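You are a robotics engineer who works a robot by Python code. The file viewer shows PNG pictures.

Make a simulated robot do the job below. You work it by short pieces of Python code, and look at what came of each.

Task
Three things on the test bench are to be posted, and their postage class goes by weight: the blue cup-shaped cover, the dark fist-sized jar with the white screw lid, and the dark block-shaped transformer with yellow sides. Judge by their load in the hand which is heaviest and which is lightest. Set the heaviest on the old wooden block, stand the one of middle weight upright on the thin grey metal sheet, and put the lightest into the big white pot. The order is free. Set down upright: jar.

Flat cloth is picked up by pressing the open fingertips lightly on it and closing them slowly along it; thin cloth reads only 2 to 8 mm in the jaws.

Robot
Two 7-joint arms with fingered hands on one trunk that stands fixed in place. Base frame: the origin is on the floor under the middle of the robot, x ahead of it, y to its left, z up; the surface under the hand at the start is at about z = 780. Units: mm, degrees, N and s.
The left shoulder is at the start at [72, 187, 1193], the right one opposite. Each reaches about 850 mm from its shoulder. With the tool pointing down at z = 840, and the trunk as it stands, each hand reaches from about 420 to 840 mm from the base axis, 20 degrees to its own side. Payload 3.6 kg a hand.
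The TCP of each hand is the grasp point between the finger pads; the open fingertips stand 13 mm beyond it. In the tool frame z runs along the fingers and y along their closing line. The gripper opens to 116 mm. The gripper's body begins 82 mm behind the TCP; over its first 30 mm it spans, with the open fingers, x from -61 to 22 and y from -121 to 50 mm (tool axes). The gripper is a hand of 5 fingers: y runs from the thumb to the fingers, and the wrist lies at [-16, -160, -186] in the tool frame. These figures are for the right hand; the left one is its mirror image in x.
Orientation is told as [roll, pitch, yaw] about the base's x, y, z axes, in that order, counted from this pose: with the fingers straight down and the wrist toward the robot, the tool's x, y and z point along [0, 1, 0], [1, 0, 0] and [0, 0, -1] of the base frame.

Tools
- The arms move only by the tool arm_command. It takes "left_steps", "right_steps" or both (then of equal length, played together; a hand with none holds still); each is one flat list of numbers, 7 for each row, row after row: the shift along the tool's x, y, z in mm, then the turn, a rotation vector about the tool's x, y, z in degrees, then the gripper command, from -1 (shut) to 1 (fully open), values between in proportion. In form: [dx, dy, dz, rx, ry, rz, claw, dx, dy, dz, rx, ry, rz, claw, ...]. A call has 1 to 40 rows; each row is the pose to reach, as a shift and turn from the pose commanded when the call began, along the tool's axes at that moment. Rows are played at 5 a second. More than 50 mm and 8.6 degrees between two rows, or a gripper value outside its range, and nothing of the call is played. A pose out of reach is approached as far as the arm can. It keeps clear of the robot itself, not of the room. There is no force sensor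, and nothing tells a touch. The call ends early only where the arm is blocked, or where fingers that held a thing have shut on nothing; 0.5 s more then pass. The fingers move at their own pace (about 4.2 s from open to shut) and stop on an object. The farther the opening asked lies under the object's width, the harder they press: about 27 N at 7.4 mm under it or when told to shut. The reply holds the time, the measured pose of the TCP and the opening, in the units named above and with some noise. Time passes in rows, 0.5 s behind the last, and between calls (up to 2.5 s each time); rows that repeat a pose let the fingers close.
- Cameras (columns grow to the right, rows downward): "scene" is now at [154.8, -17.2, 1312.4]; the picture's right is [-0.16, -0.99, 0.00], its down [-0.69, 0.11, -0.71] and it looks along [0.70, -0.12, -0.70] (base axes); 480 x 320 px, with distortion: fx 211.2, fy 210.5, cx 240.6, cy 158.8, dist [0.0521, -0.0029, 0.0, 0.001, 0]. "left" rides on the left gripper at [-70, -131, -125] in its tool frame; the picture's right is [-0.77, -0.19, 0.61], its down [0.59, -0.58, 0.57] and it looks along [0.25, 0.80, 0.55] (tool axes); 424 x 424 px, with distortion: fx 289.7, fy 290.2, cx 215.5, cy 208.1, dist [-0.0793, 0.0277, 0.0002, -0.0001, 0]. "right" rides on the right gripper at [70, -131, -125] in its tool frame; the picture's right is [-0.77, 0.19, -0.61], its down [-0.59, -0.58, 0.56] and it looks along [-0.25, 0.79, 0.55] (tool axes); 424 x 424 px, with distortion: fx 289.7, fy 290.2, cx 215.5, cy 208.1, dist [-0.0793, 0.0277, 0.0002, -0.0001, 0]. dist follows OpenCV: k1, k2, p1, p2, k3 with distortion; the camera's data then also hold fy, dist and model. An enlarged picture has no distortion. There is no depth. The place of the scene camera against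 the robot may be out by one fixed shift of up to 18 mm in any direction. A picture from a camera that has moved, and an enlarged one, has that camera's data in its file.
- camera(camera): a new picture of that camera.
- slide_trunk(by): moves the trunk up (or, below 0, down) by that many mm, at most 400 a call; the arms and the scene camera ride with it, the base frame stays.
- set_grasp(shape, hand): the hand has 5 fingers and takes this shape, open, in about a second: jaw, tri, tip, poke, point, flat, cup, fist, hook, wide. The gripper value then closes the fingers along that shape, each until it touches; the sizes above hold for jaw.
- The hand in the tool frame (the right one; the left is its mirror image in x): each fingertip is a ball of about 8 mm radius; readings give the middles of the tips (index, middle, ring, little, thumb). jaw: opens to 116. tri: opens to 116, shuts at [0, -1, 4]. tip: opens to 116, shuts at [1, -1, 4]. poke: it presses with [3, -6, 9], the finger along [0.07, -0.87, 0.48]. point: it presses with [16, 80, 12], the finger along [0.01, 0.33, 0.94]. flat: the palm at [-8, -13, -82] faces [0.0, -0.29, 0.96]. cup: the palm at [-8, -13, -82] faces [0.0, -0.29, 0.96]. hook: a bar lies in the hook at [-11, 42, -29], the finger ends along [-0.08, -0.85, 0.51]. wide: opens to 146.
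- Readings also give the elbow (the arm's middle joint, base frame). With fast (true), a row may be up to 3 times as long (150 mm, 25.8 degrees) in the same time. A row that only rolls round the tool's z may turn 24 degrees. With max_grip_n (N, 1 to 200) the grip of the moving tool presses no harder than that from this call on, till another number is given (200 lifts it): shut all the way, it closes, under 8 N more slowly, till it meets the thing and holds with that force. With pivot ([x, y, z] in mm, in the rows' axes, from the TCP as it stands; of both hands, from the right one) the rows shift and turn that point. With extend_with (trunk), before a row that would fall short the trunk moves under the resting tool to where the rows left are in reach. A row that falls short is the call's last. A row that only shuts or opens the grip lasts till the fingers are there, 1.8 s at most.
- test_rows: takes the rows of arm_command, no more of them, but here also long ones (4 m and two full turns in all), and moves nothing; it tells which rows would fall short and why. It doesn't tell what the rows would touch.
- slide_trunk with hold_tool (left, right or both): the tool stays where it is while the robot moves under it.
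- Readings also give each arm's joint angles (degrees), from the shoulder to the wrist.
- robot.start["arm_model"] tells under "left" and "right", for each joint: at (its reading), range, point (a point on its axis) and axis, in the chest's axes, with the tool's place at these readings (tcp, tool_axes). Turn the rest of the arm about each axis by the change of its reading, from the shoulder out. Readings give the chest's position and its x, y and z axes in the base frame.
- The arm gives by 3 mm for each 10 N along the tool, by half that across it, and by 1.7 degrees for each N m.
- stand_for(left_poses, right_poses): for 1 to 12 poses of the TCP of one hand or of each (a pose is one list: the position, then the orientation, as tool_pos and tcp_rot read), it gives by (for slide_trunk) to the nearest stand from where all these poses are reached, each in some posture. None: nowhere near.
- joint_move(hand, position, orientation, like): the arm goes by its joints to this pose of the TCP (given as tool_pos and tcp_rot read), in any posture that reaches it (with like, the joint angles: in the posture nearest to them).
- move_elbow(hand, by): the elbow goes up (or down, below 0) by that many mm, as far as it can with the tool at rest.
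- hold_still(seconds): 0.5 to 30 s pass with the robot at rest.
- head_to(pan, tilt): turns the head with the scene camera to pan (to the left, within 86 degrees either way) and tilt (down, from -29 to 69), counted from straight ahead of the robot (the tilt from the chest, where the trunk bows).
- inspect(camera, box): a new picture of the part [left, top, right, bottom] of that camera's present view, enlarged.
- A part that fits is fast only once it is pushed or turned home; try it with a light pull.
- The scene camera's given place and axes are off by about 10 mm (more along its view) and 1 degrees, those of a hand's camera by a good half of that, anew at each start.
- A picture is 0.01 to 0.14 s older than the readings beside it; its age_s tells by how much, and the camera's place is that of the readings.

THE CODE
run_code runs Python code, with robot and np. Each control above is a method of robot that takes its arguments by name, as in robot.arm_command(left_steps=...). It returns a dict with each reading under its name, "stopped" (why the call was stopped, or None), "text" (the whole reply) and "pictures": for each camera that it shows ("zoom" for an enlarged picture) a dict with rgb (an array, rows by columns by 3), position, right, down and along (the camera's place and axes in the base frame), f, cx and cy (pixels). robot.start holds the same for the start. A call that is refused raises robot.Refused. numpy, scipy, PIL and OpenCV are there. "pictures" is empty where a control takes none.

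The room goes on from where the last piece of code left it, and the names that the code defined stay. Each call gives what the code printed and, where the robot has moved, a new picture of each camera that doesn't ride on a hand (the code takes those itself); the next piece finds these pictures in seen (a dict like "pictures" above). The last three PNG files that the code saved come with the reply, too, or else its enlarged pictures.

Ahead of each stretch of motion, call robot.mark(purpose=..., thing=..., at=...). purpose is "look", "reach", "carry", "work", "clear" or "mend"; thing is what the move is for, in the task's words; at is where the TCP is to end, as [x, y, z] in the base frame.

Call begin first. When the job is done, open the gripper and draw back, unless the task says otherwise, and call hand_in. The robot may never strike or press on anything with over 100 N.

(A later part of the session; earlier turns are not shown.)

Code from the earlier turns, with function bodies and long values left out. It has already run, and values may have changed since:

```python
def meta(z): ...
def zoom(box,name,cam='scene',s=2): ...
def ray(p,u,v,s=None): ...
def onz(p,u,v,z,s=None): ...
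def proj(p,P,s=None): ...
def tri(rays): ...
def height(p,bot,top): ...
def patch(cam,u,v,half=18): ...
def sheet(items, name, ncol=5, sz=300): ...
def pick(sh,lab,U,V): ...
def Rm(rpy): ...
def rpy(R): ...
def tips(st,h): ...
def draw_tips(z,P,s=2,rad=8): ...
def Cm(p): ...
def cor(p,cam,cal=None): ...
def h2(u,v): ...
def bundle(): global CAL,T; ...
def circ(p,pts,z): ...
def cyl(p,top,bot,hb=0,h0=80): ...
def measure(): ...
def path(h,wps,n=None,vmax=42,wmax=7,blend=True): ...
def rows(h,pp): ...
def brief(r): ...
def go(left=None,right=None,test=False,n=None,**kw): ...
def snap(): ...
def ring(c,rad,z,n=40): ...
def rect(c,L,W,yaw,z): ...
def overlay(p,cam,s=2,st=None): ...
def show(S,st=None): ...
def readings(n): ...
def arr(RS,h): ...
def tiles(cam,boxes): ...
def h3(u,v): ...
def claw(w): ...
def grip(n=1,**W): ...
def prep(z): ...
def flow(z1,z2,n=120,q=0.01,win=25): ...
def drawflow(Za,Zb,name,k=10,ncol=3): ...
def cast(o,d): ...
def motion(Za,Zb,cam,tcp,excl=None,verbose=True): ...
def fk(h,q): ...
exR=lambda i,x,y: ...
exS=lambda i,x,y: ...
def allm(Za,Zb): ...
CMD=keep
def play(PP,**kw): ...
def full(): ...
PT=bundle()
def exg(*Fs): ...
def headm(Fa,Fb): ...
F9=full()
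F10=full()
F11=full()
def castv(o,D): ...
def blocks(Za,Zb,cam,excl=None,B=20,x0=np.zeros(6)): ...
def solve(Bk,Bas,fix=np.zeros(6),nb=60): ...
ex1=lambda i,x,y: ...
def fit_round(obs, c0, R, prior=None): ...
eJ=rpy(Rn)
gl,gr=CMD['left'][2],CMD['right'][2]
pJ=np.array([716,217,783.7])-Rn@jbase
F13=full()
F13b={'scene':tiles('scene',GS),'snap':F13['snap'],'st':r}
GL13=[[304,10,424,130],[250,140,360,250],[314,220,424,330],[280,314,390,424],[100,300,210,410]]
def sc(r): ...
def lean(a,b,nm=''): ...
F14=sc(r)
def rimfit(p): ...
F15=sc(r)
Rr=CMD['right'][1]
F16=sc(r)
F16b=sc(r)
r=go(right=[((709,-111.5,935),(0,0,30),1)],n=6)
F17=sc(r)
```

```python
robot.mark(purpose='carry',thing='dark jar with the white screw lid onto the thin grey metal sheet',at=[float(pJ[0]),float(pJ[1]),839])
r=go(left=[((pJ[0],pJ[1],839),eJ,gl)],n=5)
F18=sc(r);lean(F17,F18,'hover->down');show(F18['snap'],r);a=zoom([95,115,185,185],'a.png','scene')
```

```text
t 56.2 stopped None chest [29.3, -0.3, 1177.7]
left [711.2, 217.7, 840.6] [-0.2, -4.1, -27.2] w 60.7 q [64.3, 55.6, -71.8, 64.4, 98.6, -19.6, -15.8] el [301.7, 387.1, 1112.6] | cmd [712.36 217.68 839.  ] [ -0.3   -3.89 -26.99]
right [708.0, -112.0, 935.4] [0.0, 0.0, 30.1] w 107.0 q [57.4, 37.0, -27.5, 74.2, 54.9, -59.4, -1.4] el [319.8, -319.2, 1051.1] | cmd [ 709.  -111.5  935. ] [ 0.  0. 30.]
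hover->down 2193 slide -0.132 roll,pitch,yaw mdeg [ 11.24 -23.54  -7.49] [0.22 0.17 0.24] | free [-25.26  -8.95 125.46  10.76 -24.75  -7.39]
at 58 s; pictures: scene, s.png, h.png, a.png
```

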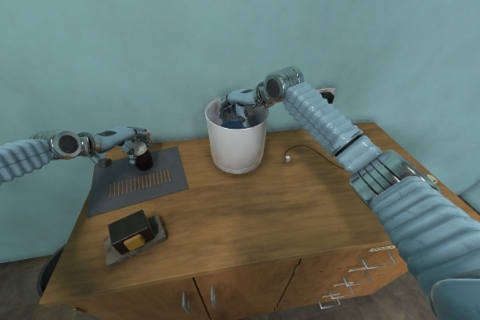

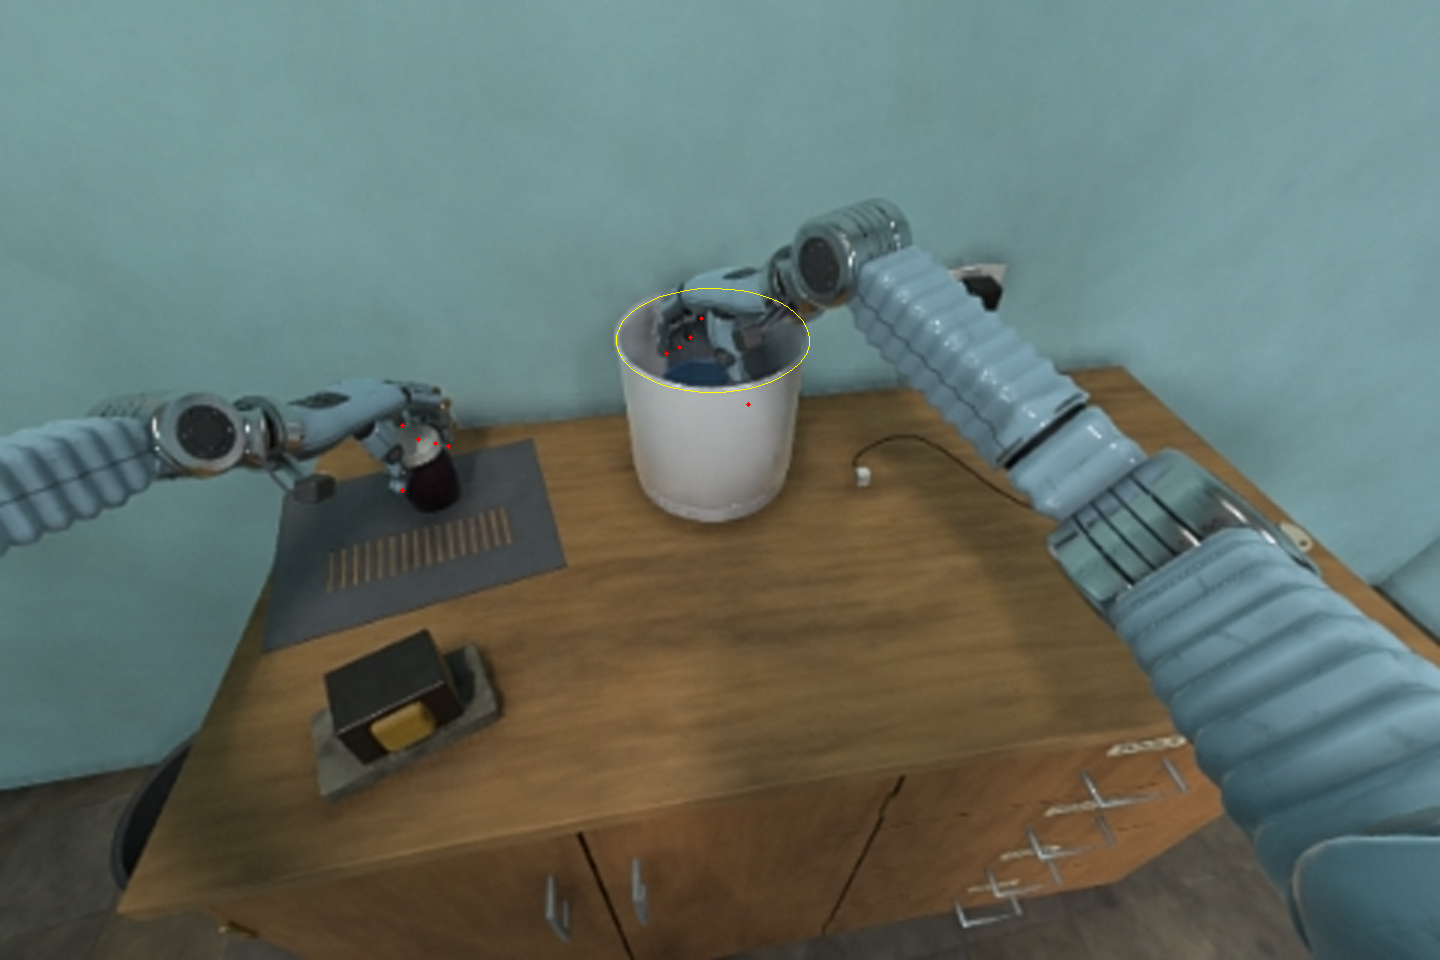

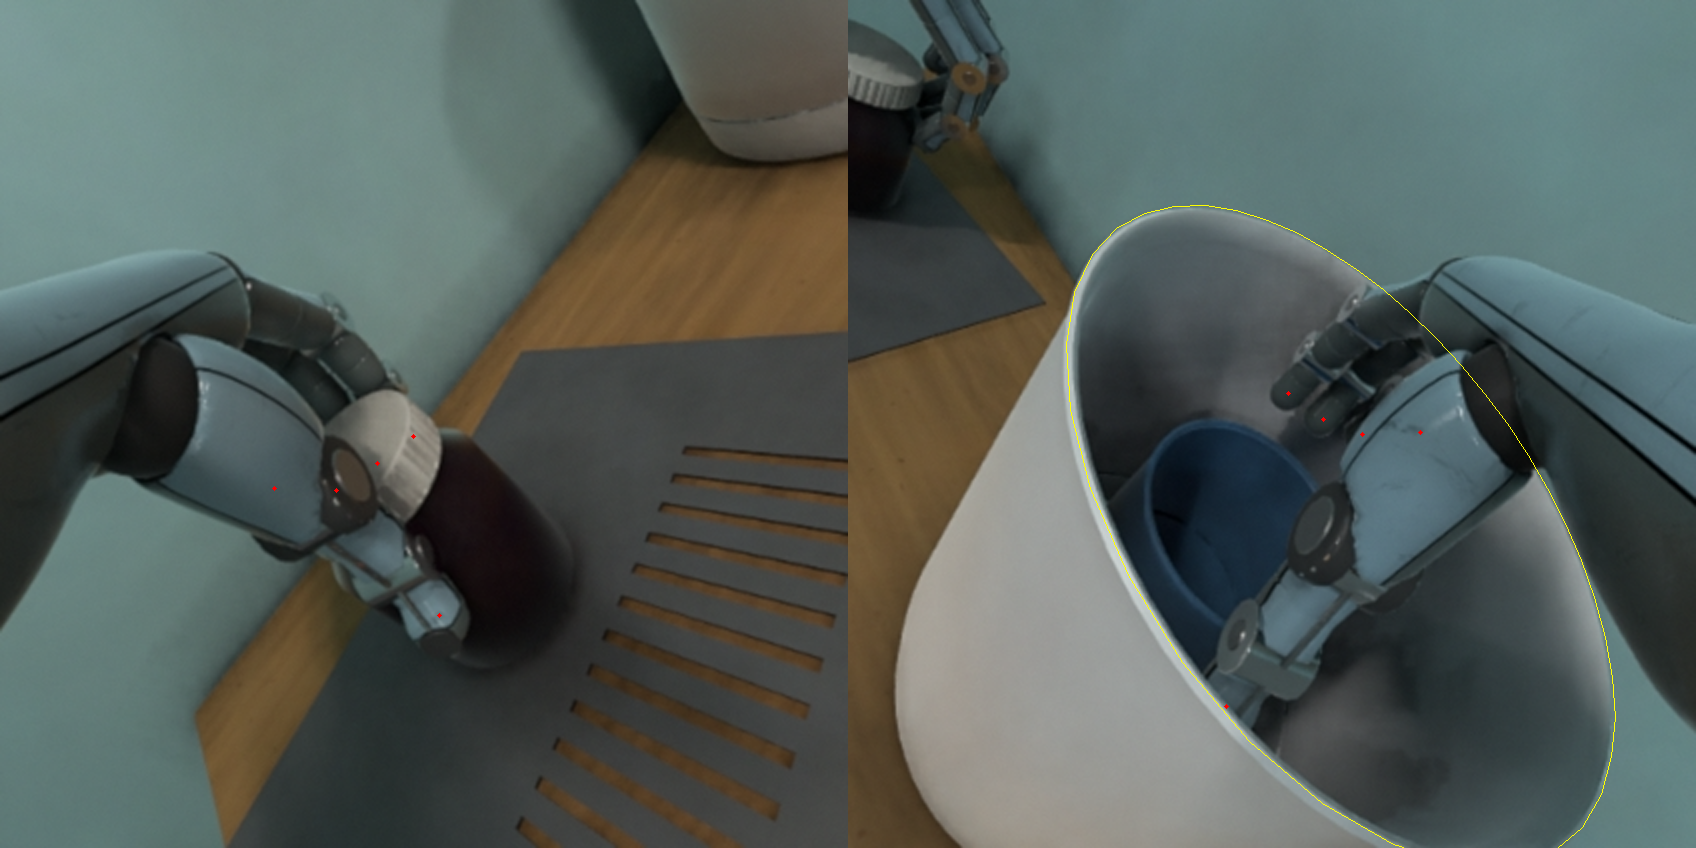

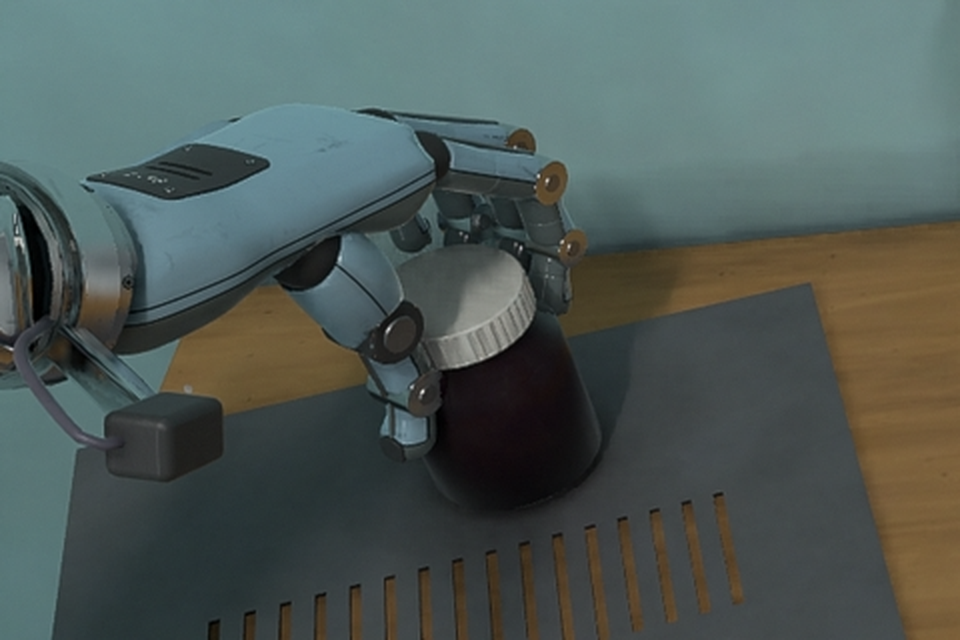

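```python
robot.mark(purpose='clear',thing='dark jar with the white screw lid',at=[float(pJ[0]),float(pJ[1]),839])
r=grip(left=100)
F19=sc(r);lean(F19,F17,'jar load at 716');show(F19['snap'],r);a=zoom([95,115,185,185],'a.png','scene')
wl=[((pJ[0]-2,pJ[1]+1,905),eJ,claw(104)),((660,235,1010),(0,-2,-25),1),((540,260,1100),(0,0,-22),1)]
wr=[((709,-111.5,1020),(0,0,30),1),((665,-165,1085),(0,0,28),1),((540,-280,1110),(0,0,22),1)]
go(left=wl,right=wr,test=True)
```

```text
left [[-8.4, 58.1, 4.3], [9.5, 58.1, 4.0], [27.0, 57.7, -0.1], [43.9, 60.2, -17.6], [0.0, -59.1, 4.3]]
t 60.2 stopped None chest [29.7, -0.1, 1177.6]
left [713.2, 216.9, 838.7] [-0.2, -4.1, -27.2] w 101.8 q [64.3, 55.3, -71.8, 64.1, 98.5, -19.5, -15.8] el [302.3, 381.8, 1110.4] | cmd [712.36 217.68 839.  ] [ -0.3   -3.89 -26.99]
right [708.3, -111.8, 935.2] [0.0, 0.1, 30.1] w 107.0 q [57.4, 37.0, -27.5, 74.2, 54.9, -59.4, -1.4] el [319.8, -319.2, 1051.1] | cmd [ 709.  -111.5  935. ] [ 0.  0. 30.]
jar load at 716 2286 slide 0.022 roll,pitch,yaw mdeg [-3.13  7.23  1.08] [0.21 0.11 0.21] | free [ -4.48  23.14 -19.27  -2.02   8.36   0.55]
13 {'left': np.float64(31.8), 'right': np.float64(36.3)} every row is in reach
left fingertips at the last pose, as now bent (base frame): [[591.0, 230.0, 1097.0], [598.0, 248.0, 1097.0], [604.0, 263.0, 1101.0], [614.0, 278.0, 1118.0], [486.0, 282.0, 1097.0]]
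right fingertips at the last pose, as now bent (base frame): [[598.0, -247.0, 1105.0], [605.0, -264.0, 1105.0], [612.0, -281.0, 1111.0], [617.0, -296.0, 1130.0], [477.0, -305.0, 1107.0]]
at 63 s; pictures: scene, s.png, h.png, a.png
```

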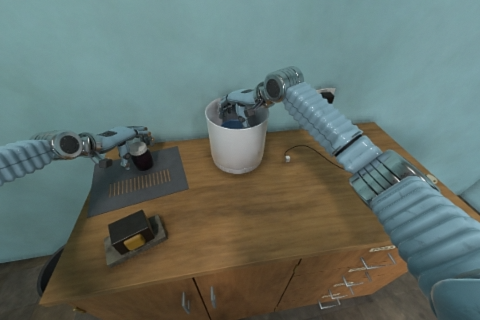

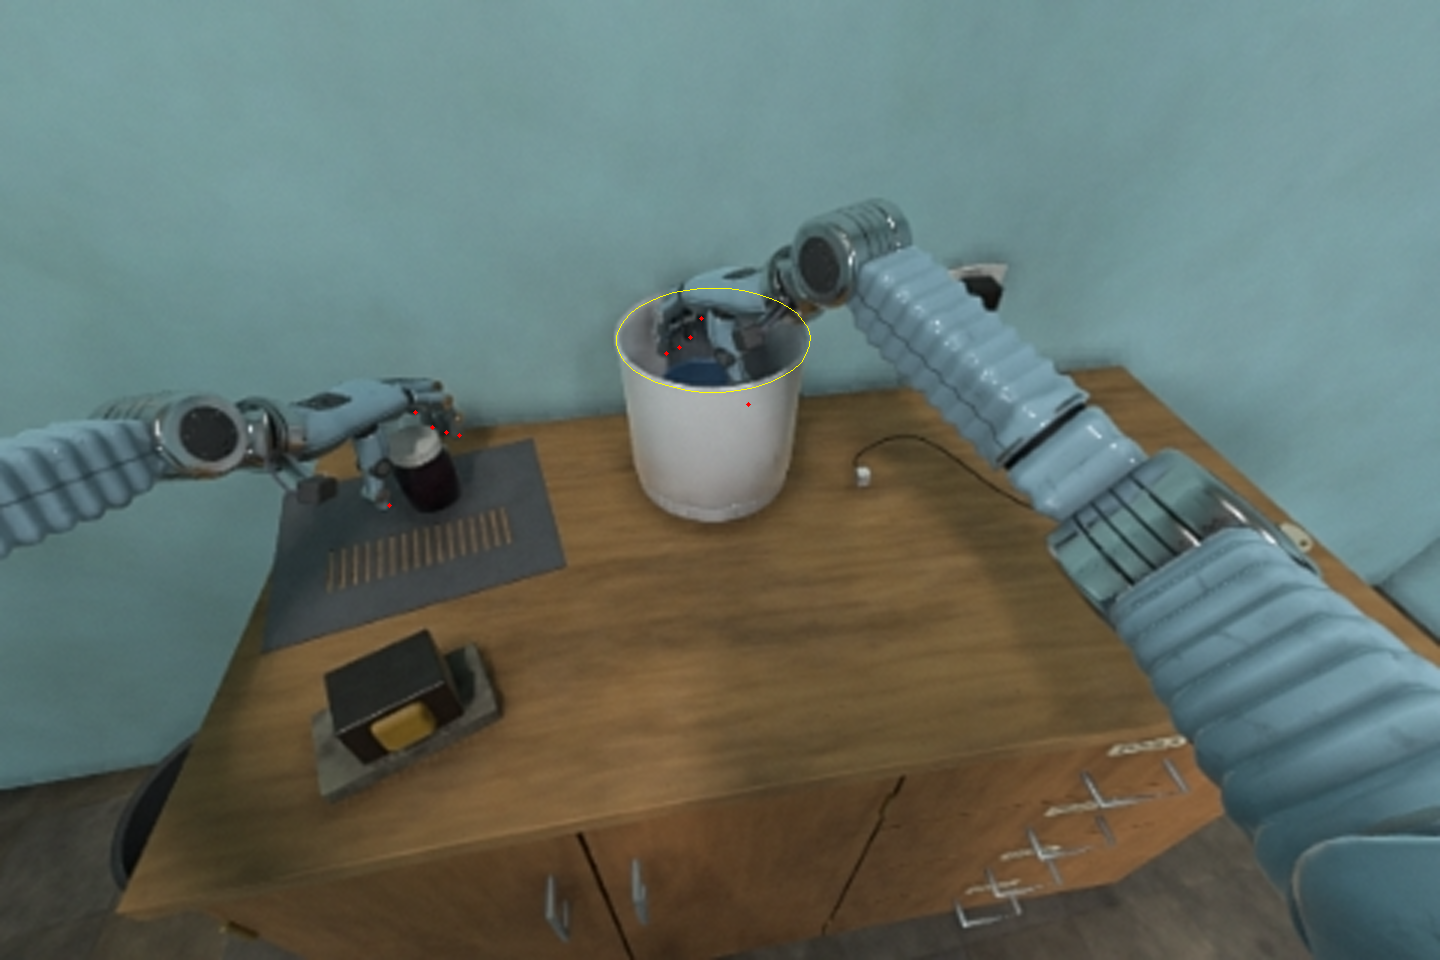

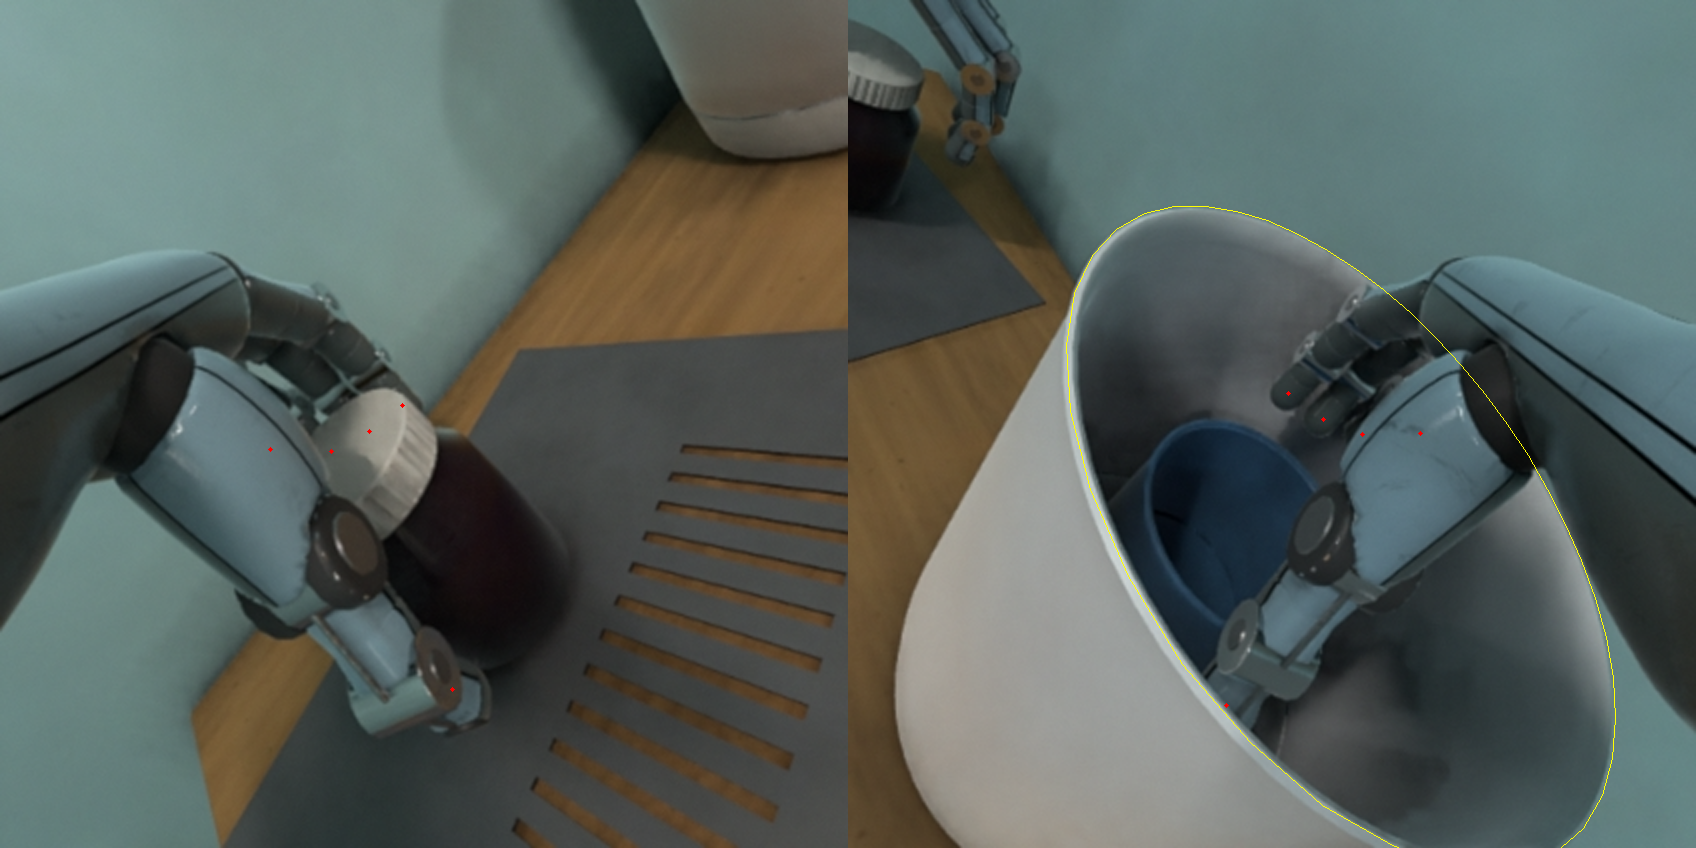

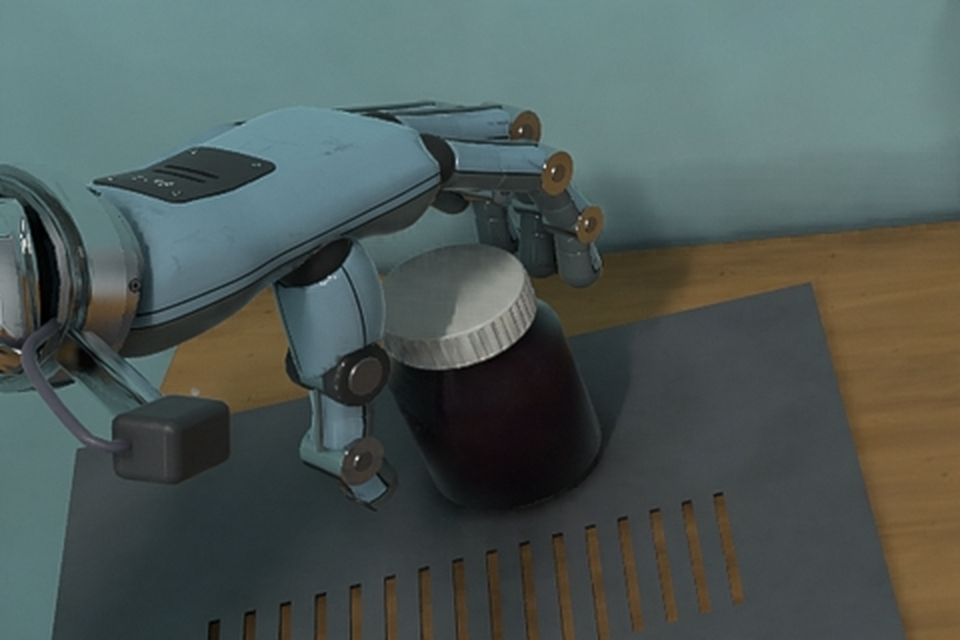

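```python
wr=[((709,-111.5,1030),(0,0,30),1),((665,-165,1090),(0,0,28),1),((540,-280,1115),(0,0,22),1)]
robot.mark(purpose='clear',thing='jar on the sheet and blue cover in the pot',at=[540,-280,1115])
r=go(left=wl,right=wr,vmax=36)
MODEL={'pot':ring((719,-119),102.4,978.3),'block':rect((430.6,193),135.6,74.4,-68.6,803),'sheet':np.array([PT[k] for k in 'ABCDA'])}
S=snap();show(S,r);a=zoom([60,85,345,275],'a.png','scene',3)
```

```text
t 66.2 stopped None chest [29.6, -0.1, 1177.8]
left [539.9, 259.9, 1101.3] [0.1, -0.1, -22.1] w 115.8 q [85.4, 100.3, -70.0, 115.6, 92.7, -43.3, 19.6] el [145.6, 478.9, 1279.8] | cmd [ 540.  260. 1100.] [  0.   0. -22.]
right [538.1, -277.5, 1115.5] [0.1, 0.0, 22.5] w 107.0 q [40.2, 69.5, 3.8, 110.4, 76.9, -82.9, 11.6] el [201.9, -464.4, 1121.0] | cmd [ 540. -280. 1115.] [ 0.  0. 22.]
at 67 s; pictures: scene, s.png, h.png, a.png
```

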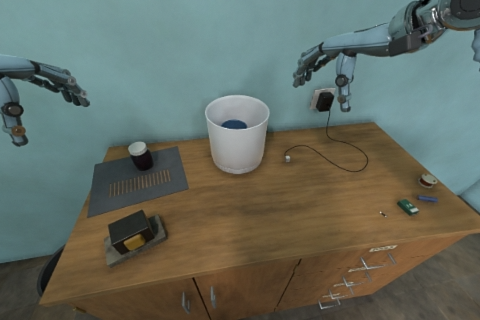

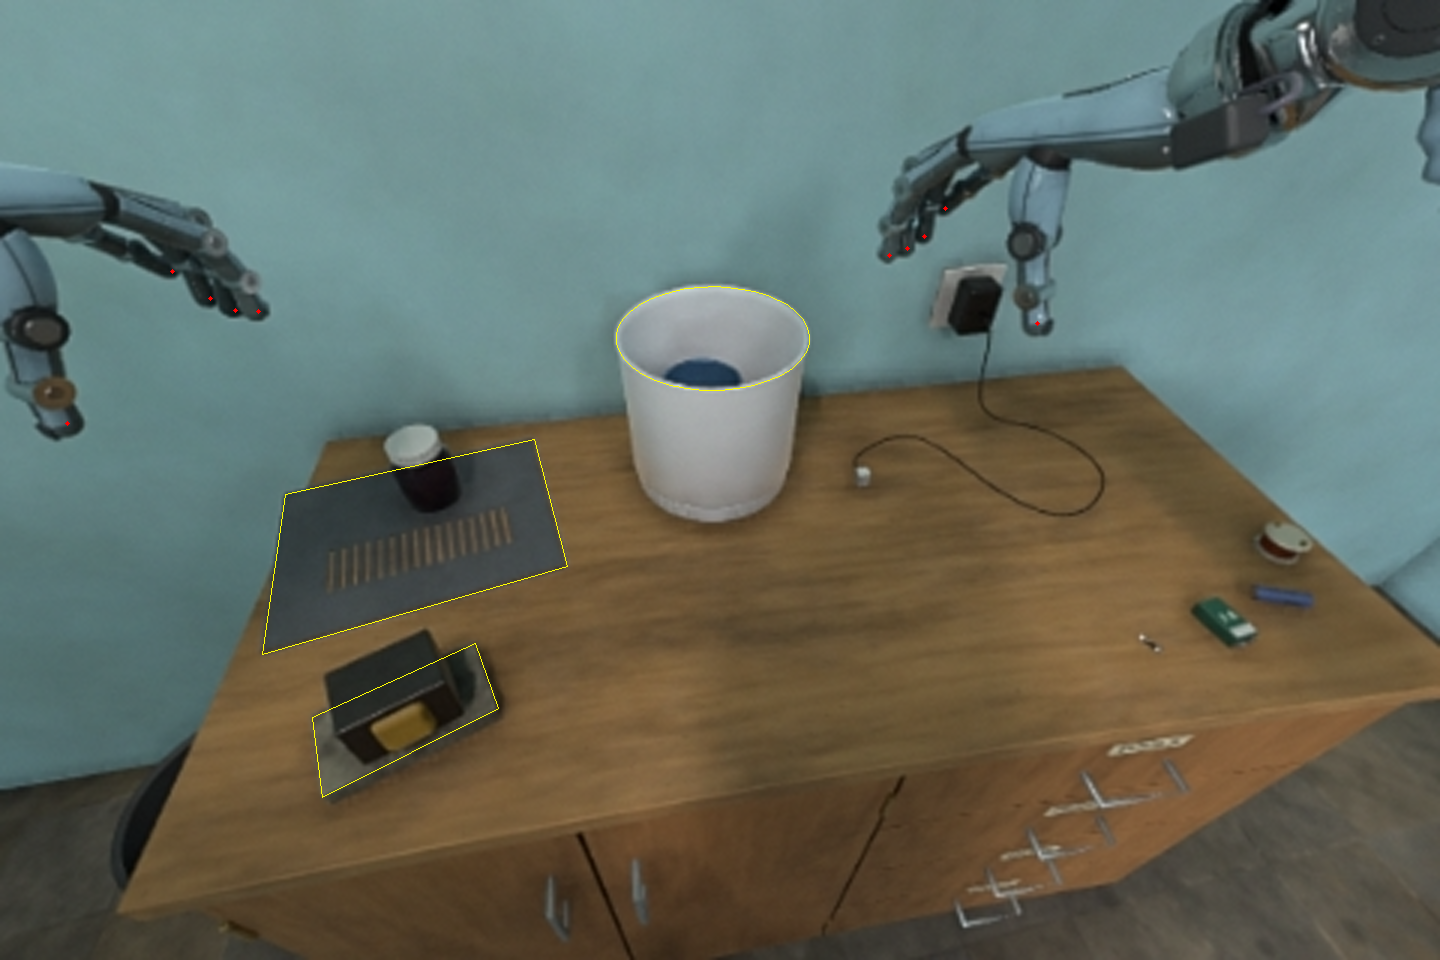

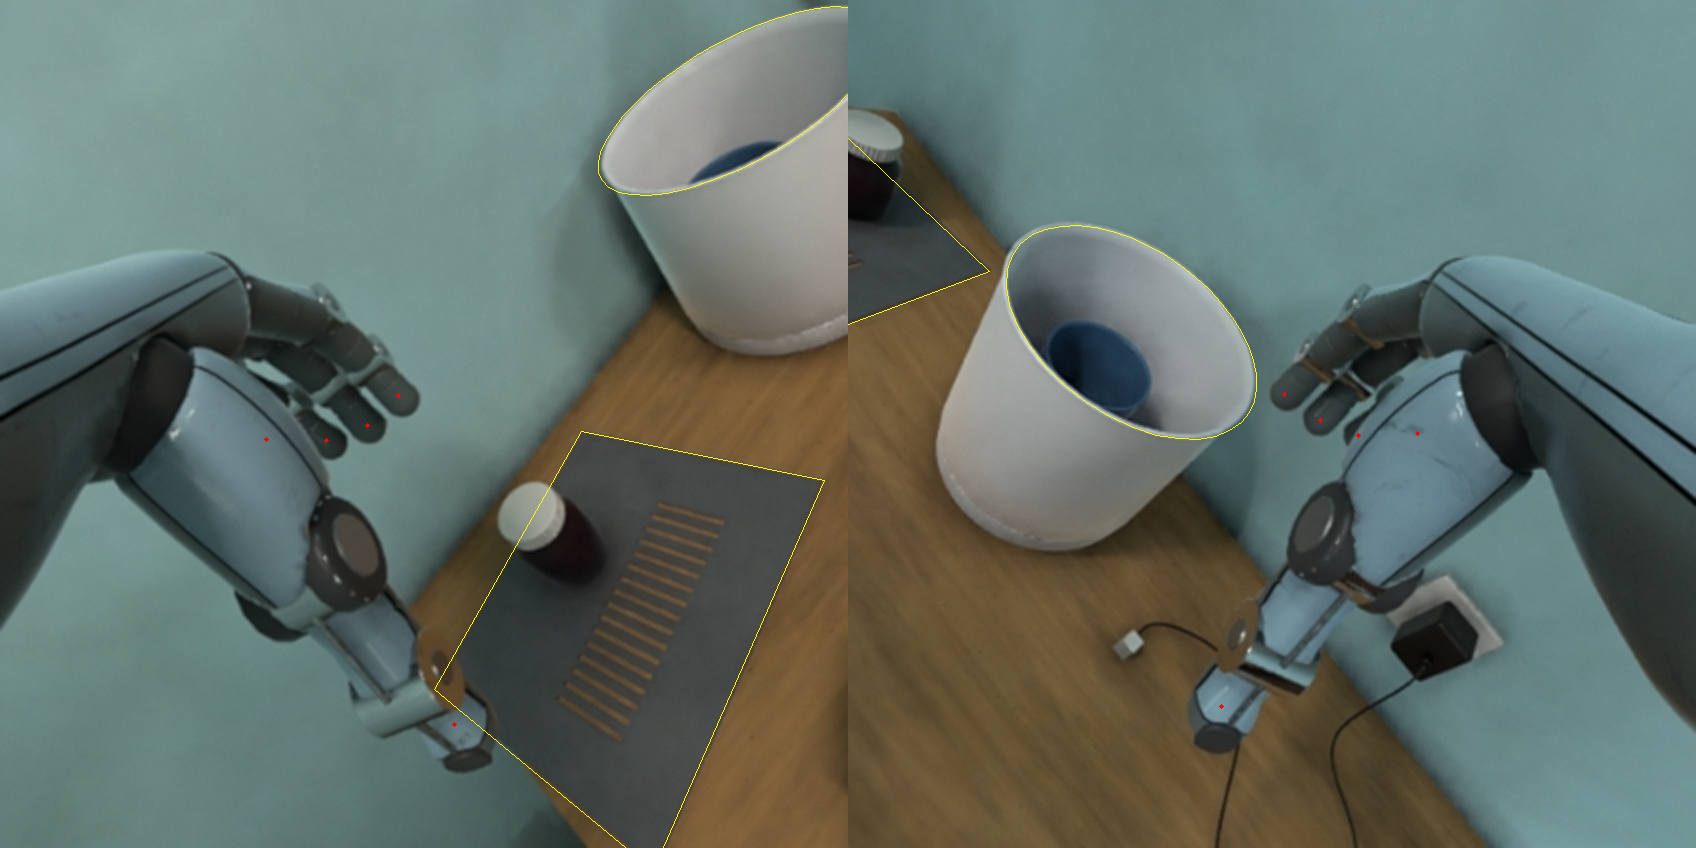

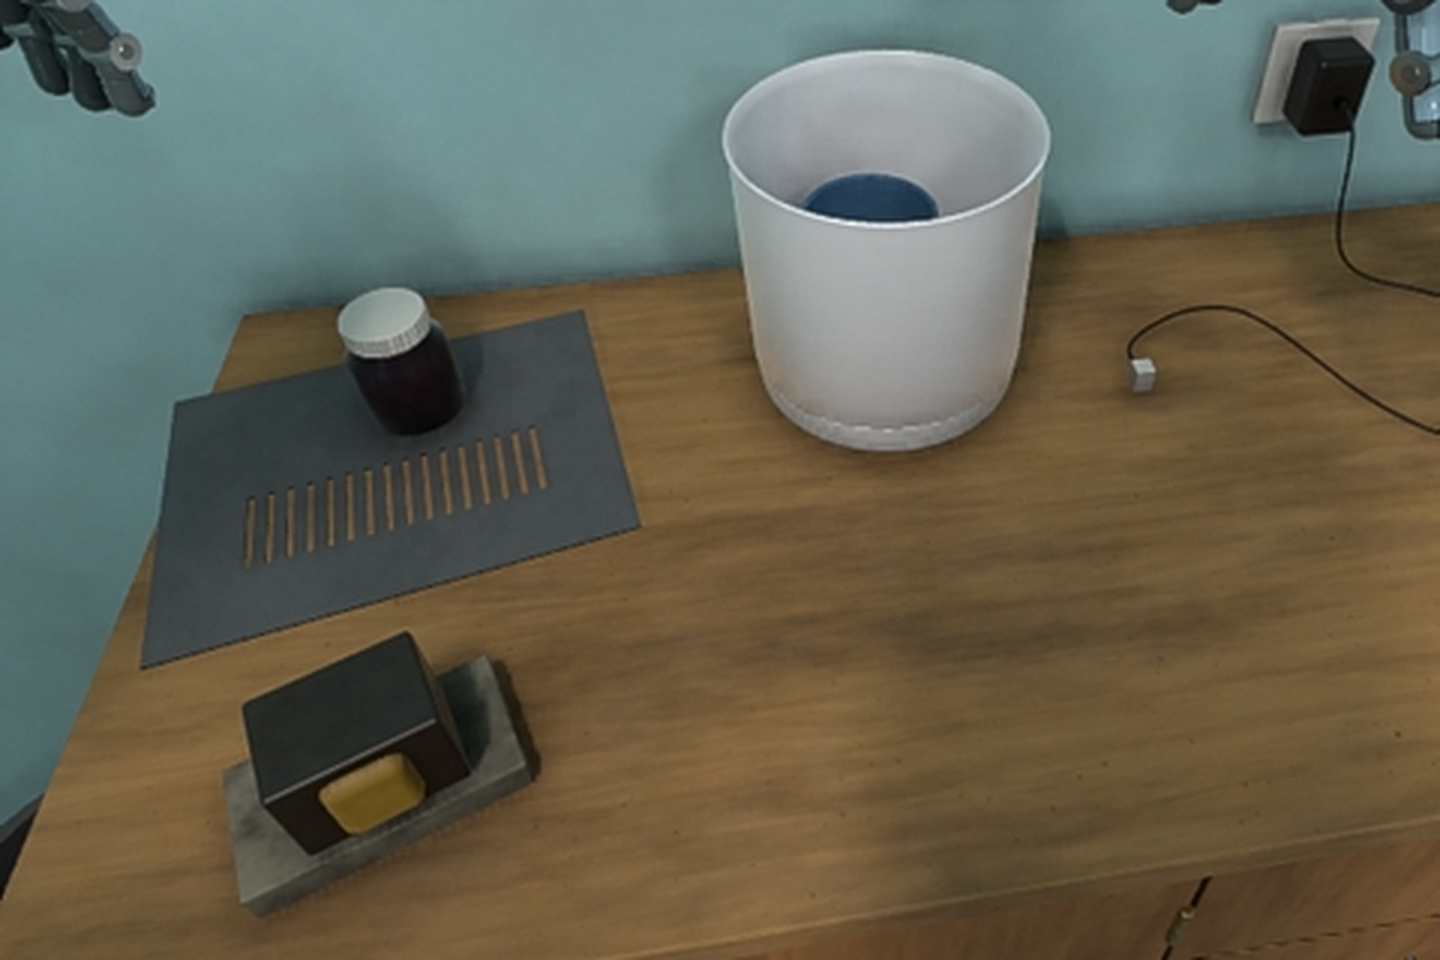

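Request:
hand_in()

```text
Handed in.
```

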